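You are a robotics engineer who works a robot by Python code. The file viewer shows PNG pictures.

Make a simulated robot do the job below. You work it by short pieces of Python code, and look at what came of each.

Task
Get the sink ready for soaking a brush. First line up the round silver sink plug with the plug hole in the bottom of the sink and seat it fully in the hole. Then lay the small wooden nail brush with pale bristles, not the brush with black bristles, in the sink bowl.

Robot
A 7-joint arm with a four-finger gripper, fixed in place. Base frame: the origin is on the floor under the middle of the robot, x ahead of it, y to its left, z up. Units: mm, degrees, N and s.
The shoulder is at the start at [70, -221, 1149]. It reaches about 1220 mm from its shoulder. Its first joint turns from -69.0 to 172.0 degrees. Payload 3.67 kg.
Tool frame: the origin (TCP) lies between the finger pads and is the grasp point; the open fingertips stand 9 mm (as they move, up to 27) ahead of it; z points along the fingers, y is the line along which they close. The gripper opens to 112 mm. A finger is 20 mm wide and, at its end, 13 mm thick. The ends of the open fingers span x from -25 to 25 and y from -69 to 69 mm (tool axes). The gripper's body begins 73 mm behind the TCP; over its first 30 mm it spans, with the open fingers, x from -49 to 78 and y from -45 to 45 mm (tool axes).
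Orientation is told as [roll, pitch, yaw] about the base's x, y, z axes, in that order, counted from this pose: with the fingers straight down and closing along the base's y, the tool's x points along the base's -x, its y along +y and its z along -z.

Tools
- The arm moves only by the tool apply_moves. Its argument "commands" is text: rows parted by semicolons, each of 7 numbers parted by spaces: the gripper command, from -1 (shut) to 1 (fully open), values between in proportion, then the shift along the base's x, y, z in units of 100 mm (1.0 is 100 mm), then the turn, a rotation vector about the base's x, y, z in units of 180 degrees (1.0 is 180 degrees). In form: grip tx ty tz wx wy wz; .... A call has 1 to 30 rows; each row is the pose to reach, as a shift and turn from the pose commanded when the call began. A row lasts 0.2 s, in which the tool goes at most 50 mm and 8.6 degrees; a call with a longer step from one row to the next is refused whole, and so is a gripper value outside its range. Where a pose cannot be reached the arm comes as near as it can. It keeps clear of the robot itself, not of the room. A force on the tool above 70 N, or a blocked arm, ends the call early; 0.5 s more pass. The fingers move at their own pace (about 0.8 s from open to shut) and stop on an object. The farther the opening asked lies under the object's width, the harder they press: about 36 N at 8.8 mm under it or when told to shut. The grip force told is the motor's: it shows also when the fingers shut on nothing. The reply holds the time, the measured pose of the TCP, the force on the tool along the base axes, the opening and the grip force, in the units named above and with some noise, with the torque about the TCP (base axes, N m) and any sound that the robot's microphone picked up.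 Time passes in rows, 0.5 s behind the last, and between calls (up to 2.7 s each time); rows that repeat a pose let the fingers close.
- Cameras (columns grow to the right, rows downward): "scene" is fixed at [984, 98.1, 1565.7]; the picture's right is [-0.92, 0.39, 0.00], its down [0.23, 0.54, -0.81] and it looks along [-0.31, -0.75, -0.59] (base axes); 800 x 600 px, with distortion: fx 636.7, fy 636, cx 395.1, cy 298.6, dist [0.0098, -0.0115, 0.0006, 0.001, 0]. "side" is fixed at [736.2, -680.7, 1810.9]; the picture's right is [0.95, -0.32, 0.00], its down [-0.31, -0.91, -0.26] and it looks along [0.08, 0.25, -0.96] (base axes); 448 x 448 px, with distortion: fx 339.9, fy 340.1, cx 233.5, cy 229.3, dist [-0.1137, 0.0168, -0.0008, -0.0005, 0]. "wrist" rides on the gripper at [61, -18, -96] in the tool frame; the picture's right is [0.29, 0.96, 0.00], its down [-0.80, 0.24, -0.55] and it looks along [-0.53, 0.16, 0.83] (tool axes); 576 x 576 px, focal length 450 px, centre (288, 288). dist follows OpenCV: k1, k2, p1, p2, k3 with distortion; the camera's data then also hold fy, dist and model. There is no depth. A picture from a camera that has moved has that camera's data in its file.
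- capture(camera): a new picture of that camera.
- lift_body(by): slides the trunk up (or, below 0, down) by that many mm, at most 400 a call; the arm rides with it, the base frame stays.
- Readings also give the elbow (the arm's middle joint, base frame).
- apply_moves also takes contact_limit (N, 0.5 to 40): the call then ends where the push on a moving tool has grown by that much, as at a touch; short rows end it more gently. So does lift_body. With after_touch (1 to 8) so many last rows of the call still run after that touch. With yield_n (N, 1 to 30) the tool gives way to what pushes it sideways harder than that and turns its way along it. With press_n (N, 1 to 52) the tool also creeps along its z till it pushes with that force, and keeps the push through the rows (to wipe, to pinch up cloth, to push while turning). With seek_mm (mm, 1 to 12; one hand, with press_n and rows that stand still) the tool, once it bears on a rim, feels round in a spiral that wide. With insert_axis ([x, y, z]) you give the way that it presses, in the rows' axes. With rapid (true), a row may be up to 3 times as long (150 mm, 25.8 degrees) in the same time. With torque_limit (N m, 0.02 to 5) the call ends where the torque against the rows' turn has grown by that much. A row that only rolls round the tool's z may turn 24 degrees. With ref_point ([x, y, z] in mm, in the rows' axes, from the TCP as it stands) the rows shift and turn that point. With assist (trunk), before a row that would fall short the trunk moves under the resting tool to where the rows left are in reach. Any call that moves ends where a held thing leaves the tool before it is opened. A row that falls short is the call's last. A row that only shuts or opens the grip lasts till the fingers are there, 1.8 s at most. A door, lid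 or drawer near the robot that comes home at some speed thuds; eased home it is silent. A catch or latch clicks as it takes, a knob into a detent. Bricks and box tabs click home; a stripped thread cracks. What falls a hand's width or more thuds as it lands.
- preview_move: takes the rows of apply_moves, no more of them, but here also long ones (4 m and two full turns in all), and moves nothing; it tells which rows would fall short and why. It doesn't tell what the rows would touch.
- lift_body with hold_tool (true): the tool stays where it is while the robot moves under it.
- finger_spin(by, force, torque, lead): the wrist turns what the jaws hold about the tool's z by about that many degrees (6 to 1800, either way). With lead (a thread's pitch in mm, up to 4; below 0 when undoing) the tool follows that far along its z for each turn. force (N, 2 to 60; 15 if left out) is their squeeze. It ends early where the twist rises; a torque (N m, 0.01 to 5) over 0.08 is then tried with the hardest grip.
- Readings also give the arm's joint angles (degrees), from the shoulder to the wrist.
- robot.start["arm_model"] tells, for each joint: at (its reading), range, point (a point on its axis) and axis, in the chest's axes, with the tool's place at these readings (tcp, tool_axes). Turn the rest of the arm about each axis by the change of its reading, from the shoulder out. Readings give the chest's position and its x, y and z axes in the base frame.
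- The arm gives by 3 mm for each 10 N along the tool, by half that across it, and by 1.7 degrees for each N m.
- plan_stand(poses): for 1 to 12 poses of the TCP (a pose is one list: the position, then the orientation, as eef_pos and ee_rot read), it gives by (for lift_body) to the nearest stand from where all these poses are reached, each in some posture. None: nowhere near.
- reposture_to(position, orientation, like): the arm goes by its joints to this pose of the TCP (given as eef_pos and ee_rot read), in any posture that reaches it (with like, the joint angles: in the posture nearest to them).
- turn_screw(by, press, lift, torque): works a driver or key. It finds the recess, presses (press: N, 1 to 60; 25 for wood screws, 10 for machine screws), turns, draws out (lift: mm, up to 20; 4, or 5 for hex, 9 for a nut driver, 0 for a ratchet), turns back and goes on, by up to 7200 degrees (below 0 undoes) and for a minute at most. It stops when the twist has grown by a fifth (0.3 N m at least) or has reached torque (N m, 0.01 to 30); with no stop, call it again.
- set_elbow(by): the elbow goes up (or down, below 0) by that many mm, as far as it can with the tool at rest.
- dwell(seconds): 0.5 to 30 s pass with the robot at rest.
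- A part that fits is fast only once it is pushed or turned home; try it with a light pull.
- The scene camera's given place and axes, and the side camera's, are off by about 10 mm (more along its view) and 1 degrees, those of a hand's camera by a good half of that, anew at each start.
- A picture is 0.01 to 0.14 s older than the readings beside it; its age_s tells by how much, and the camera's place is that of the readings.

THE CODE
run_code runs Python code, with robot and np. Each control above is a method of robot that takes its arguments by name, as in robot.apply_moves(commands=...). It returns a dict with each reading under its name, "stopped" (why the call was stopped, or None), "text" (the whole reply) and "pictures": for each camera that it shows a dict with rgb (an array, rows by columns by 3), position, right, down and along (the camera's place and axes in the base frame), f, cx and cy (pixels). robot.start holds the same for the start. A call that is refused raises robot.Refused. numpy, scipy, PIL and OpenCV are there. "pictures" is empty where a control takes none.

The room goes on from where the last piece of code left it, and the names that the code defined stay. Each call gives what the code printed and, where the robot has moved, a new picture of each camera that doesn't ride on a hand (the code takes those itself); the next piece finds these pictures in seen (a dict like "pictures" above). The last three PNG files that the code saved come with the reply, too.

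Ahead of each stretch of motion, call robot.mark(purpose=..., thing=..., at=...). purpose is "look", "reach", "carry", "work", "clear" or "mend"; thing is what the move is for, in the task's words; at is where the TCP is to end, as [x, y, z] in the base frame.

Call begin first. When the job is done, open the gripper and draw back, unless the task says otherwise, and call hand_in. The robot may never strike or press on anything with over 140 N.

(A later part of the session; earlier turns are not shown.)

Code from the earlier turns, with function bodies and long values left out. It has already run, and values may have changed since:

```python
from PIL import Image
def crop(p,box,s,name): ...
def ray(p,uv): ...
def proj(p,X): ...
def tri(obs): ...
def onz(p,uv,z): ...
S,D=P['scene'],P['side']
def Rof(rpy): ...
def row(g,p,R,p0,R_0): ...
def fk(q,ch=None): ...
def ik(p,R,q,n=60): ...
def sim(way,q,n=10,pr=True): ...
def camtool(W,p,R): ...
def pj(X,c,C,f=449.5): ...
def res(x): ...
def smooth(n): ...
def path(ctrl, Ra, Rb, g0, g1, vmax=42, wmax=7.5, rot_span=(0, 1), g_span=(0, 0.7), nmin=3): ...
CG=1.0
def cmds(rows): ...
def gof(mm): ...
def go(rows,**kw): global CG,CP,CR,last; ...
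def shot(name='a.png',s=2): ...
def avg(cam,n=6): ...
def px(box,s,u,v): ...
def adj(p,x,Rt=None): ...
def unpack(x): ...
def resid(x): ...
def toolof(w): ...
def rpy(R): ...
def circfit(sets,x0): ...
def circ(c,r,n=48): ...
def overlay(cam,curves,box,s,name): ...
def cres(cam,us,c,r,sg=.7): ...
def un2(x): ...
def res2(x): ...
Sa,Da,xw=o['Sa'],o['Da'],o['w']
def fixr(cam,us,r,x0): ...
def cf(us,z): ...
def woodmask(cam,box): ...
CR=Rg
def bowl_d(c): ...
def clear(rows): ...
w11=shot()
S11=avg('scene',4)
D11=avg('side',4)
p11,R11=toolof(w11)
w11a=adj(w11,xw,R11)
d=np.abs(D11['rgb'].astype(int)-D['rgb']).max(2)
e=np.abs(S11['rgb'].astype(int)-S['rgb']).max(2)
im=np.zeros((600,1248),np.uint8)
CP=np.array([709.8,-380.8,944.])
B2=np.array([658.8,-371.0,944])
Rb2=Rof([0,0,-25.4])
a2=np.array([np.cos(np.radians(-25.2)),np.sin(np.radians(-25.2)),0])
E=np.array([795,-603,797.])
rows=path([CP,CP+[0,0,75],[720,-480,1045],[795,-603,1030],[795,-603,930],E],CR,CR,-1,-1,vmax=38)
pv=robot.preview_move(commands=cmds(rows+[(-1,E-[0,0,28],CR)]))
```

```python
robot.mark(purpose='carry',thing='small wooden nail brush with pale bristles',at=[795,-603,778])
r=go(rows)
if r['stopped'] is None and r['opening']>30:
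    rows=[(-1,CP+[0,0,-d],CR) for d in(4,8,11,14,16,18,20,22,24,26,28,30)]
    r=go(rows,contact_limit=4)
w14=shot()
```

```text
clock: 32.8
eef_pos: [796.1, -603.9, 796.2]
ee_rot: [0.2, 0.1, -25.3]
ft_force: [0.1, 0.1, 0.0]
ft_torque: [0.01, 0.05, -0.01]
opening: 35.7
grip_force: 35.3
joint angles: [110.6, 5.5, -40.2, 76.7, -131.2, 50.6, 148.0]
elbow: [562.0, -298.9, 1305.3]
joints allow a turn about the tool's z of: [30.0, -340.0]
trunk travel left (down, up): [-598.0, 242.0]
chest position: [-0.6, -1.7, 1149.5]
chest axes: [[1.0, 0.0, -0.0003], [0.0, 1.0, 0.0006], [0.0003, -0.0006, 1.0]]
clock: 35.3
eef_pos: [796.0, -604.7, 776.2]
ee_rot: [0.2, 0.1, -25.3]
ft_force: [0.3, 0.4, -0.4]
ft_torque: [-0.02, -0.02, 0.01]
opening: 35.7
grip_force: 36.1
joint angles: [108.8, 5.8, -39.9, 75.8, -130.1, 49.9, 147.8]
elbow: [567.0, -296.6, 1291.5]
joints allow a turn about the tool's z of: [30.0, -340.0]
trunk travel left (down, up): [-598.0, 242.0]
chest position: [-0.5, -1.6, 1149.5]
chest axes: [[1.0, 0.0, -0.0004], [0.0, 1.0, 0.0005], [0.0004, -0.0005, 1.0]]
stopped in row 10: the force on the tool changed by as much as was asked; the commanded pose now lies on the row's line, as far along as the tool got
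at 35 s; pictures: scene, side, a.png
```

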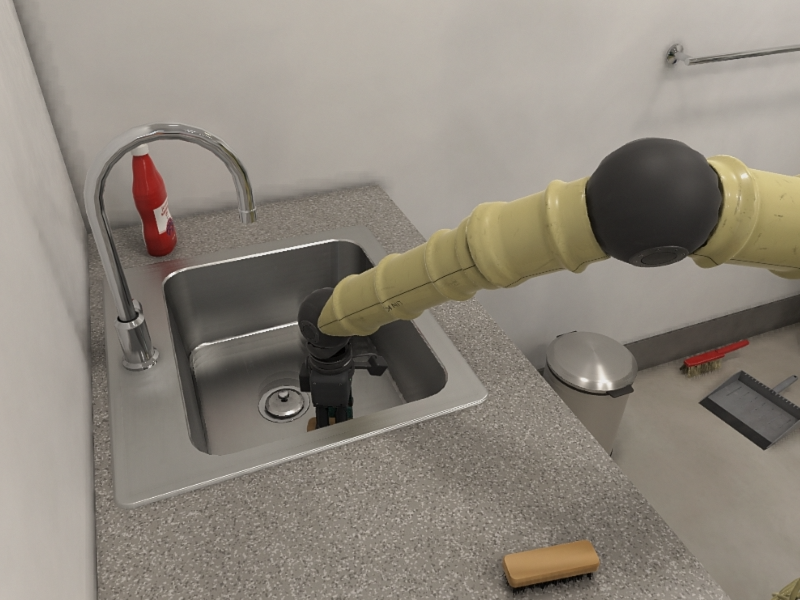

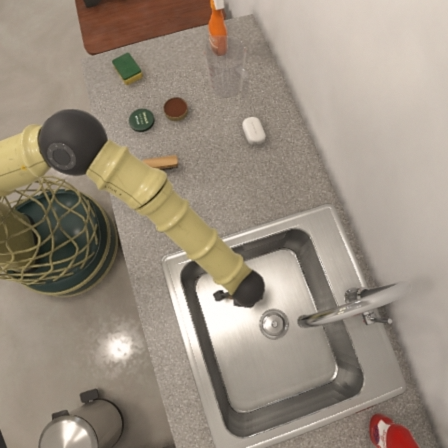

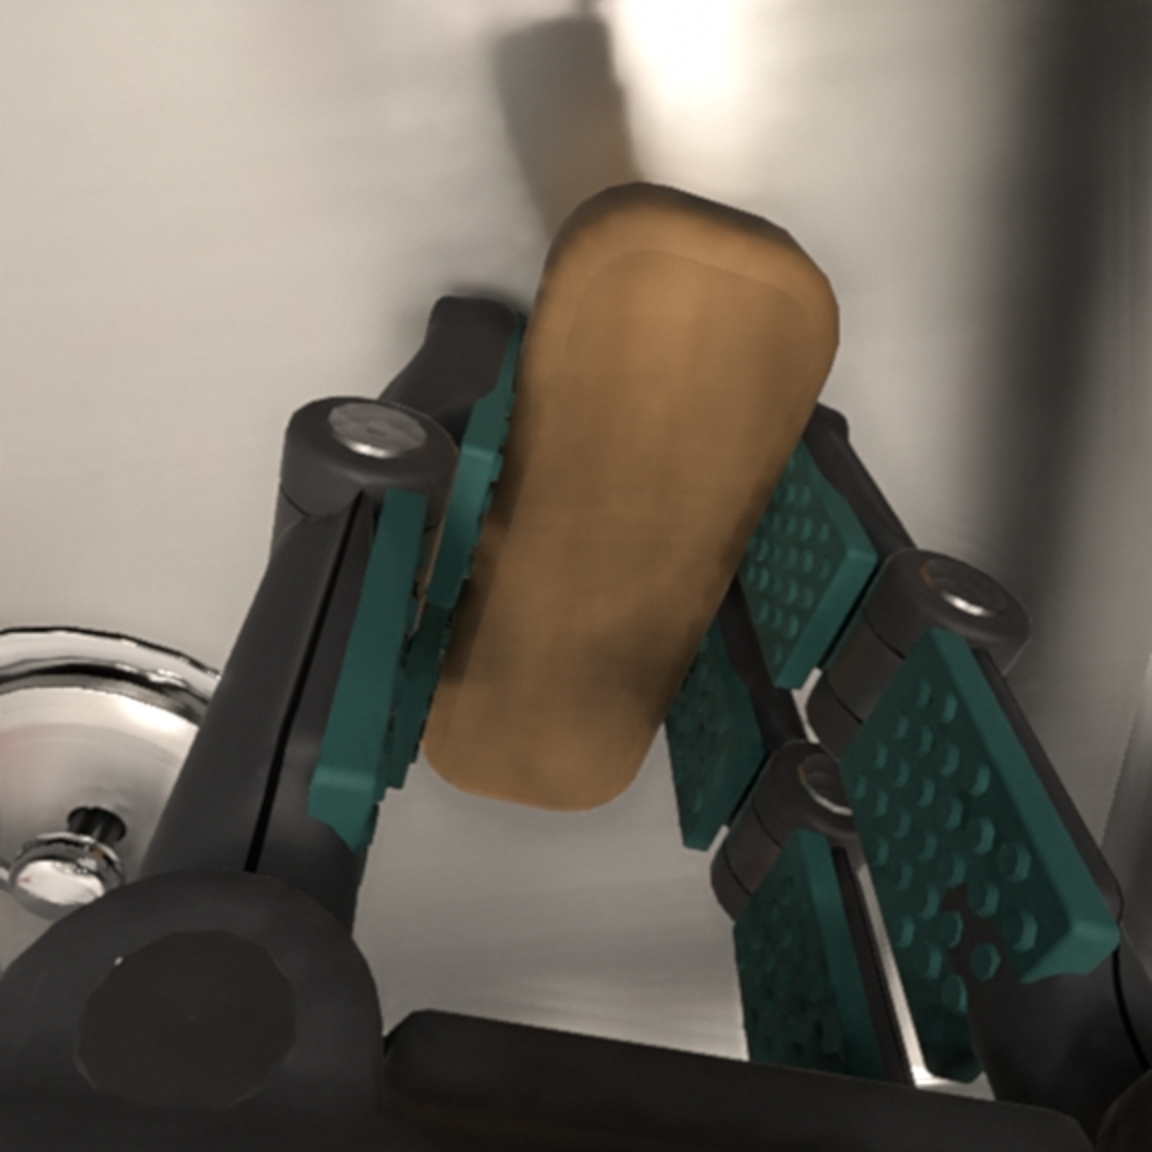

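```python
CR=Rb2
Z=np.array([600,-570,1070.])
rows=[(gof(66),CP,CR)]+path([CP,CP+[0,0,120],[785,-600,1030],Z],CR,CR,gof(66),1,vmax=40,g_span=(.45,1))
clear(rows)
pv=robot.preview_move(commands=cmds(rows));print(pv['text'])
if 'every row' in pv['text']:
    robot.mark(purpose='clear',thing='small wooden nail brush with pale bristles',at=Z.tolist())
    r=go(rows);w15=shot()
    S15=avg('scene',4);crop(S15,(240,350,400,450),8,'b.png')
    D15=avg('side',4);crop(D15,(200,250,320,360),9,'c.png')
```

```text
[ 796. -605.  776.] tap 112 rim 44
[ 796. -605.  792.] tap 102 rim 44
[ 795. -604.  824.] tap 87 rim 45
[ 792. -604.  864.] tap 76 rim 47
[ 785. -602.  903.] tap 79 rim 45
[ 773. -600.  941.] tap 68 rim 48
[ 755. -596.  976.] tap 71 rim 62
[ 730. -592. 1006.] tap 89 rim 79
[ 699. -586. 1031.] tap 115 rim 87
[ 664. -581. 1050.] tap 147 rim 100
[ 633. -575. 1061.] tap 176 rim 111
[ 611. -572. 1067.] tap 197 rim 117
[ 600. -570. 1070.] tap 208 rim 120
every row is in reach
clock: 38.7
eef_pos: [599.9, -570.7, 1068.6]
ee_rot: [0.2, 0.0, -25.2]
ft_force: [-0.1, -0.1, -0.5]
ft_torque: [-0.01, 0.02, -0.01]
opening: 111.9
grip_force: 0.1
joint angles: [140.1, -6.2, -51.4, 107.8, -138.3, 56.6, 137.0]
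elbow: [420.4, -193.8, 1535.4]
joints allow a turn about the tool's z of: [50.0, -330.0]
trunk travel left (down, up): [-598.0, 242.0]
chest position: [0.1, -0.4, 1148.9]
chest axes: [[1.0, 0.0, -0.0004], [0.0, 1.0, 0.0005], [0.0004, -0.0005, 1.0]]
taken
taken
at 39 s; pictures: scene, side, a.png, b.png, c.png
```

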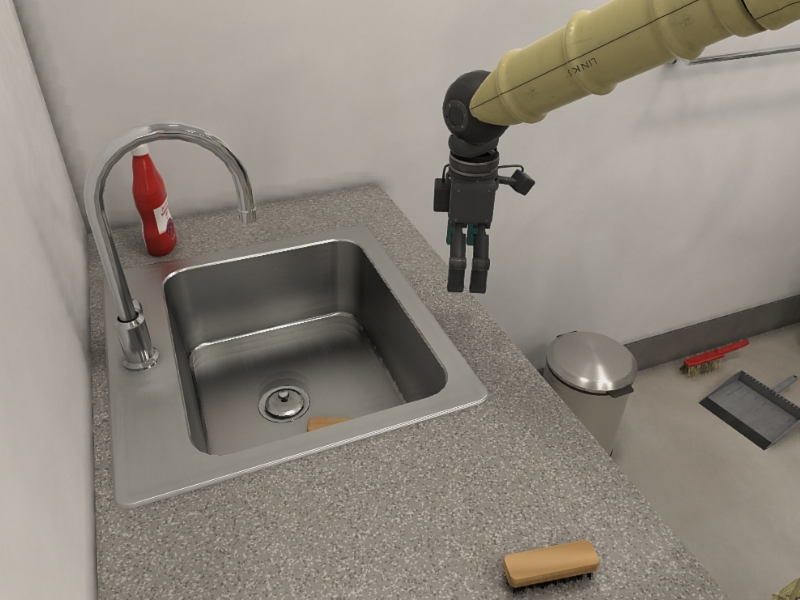

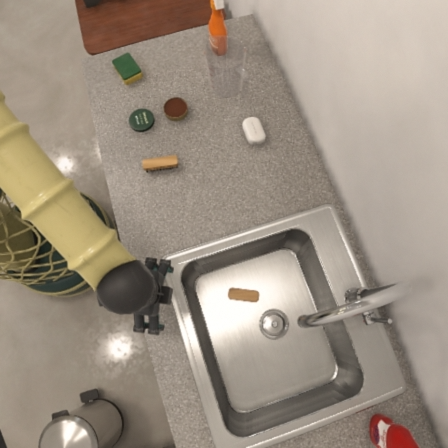

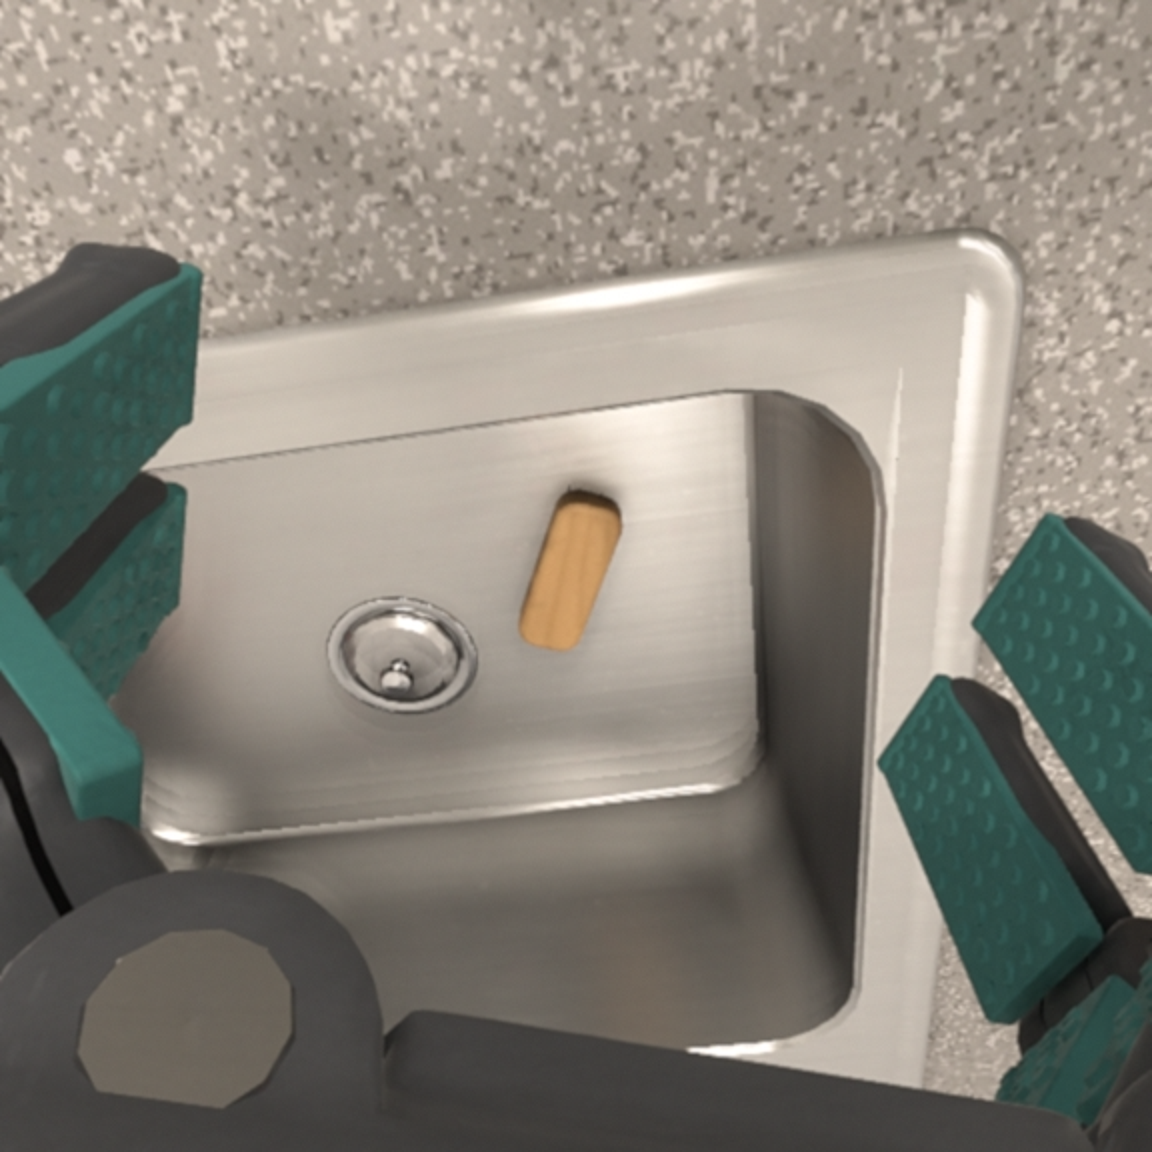

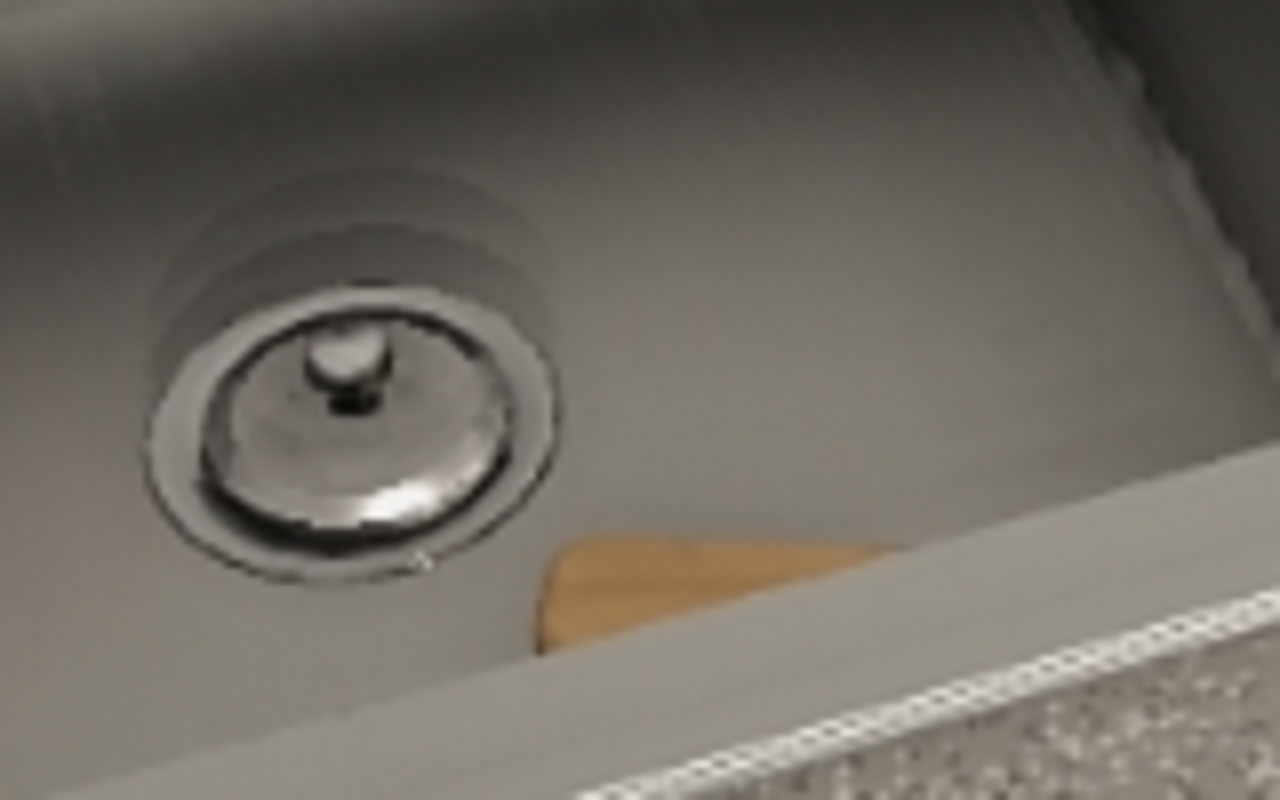

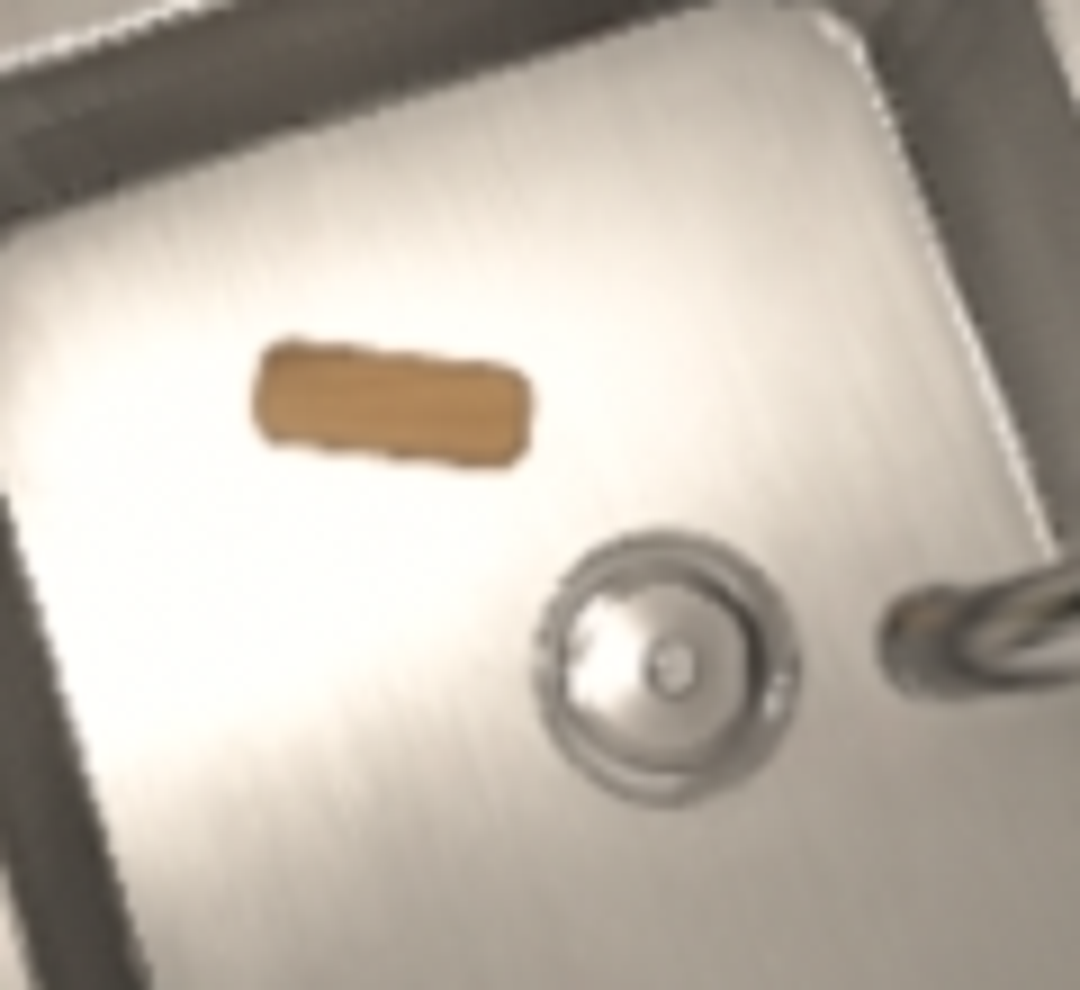

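Request:
hand_in()

```text
Handed in.
```

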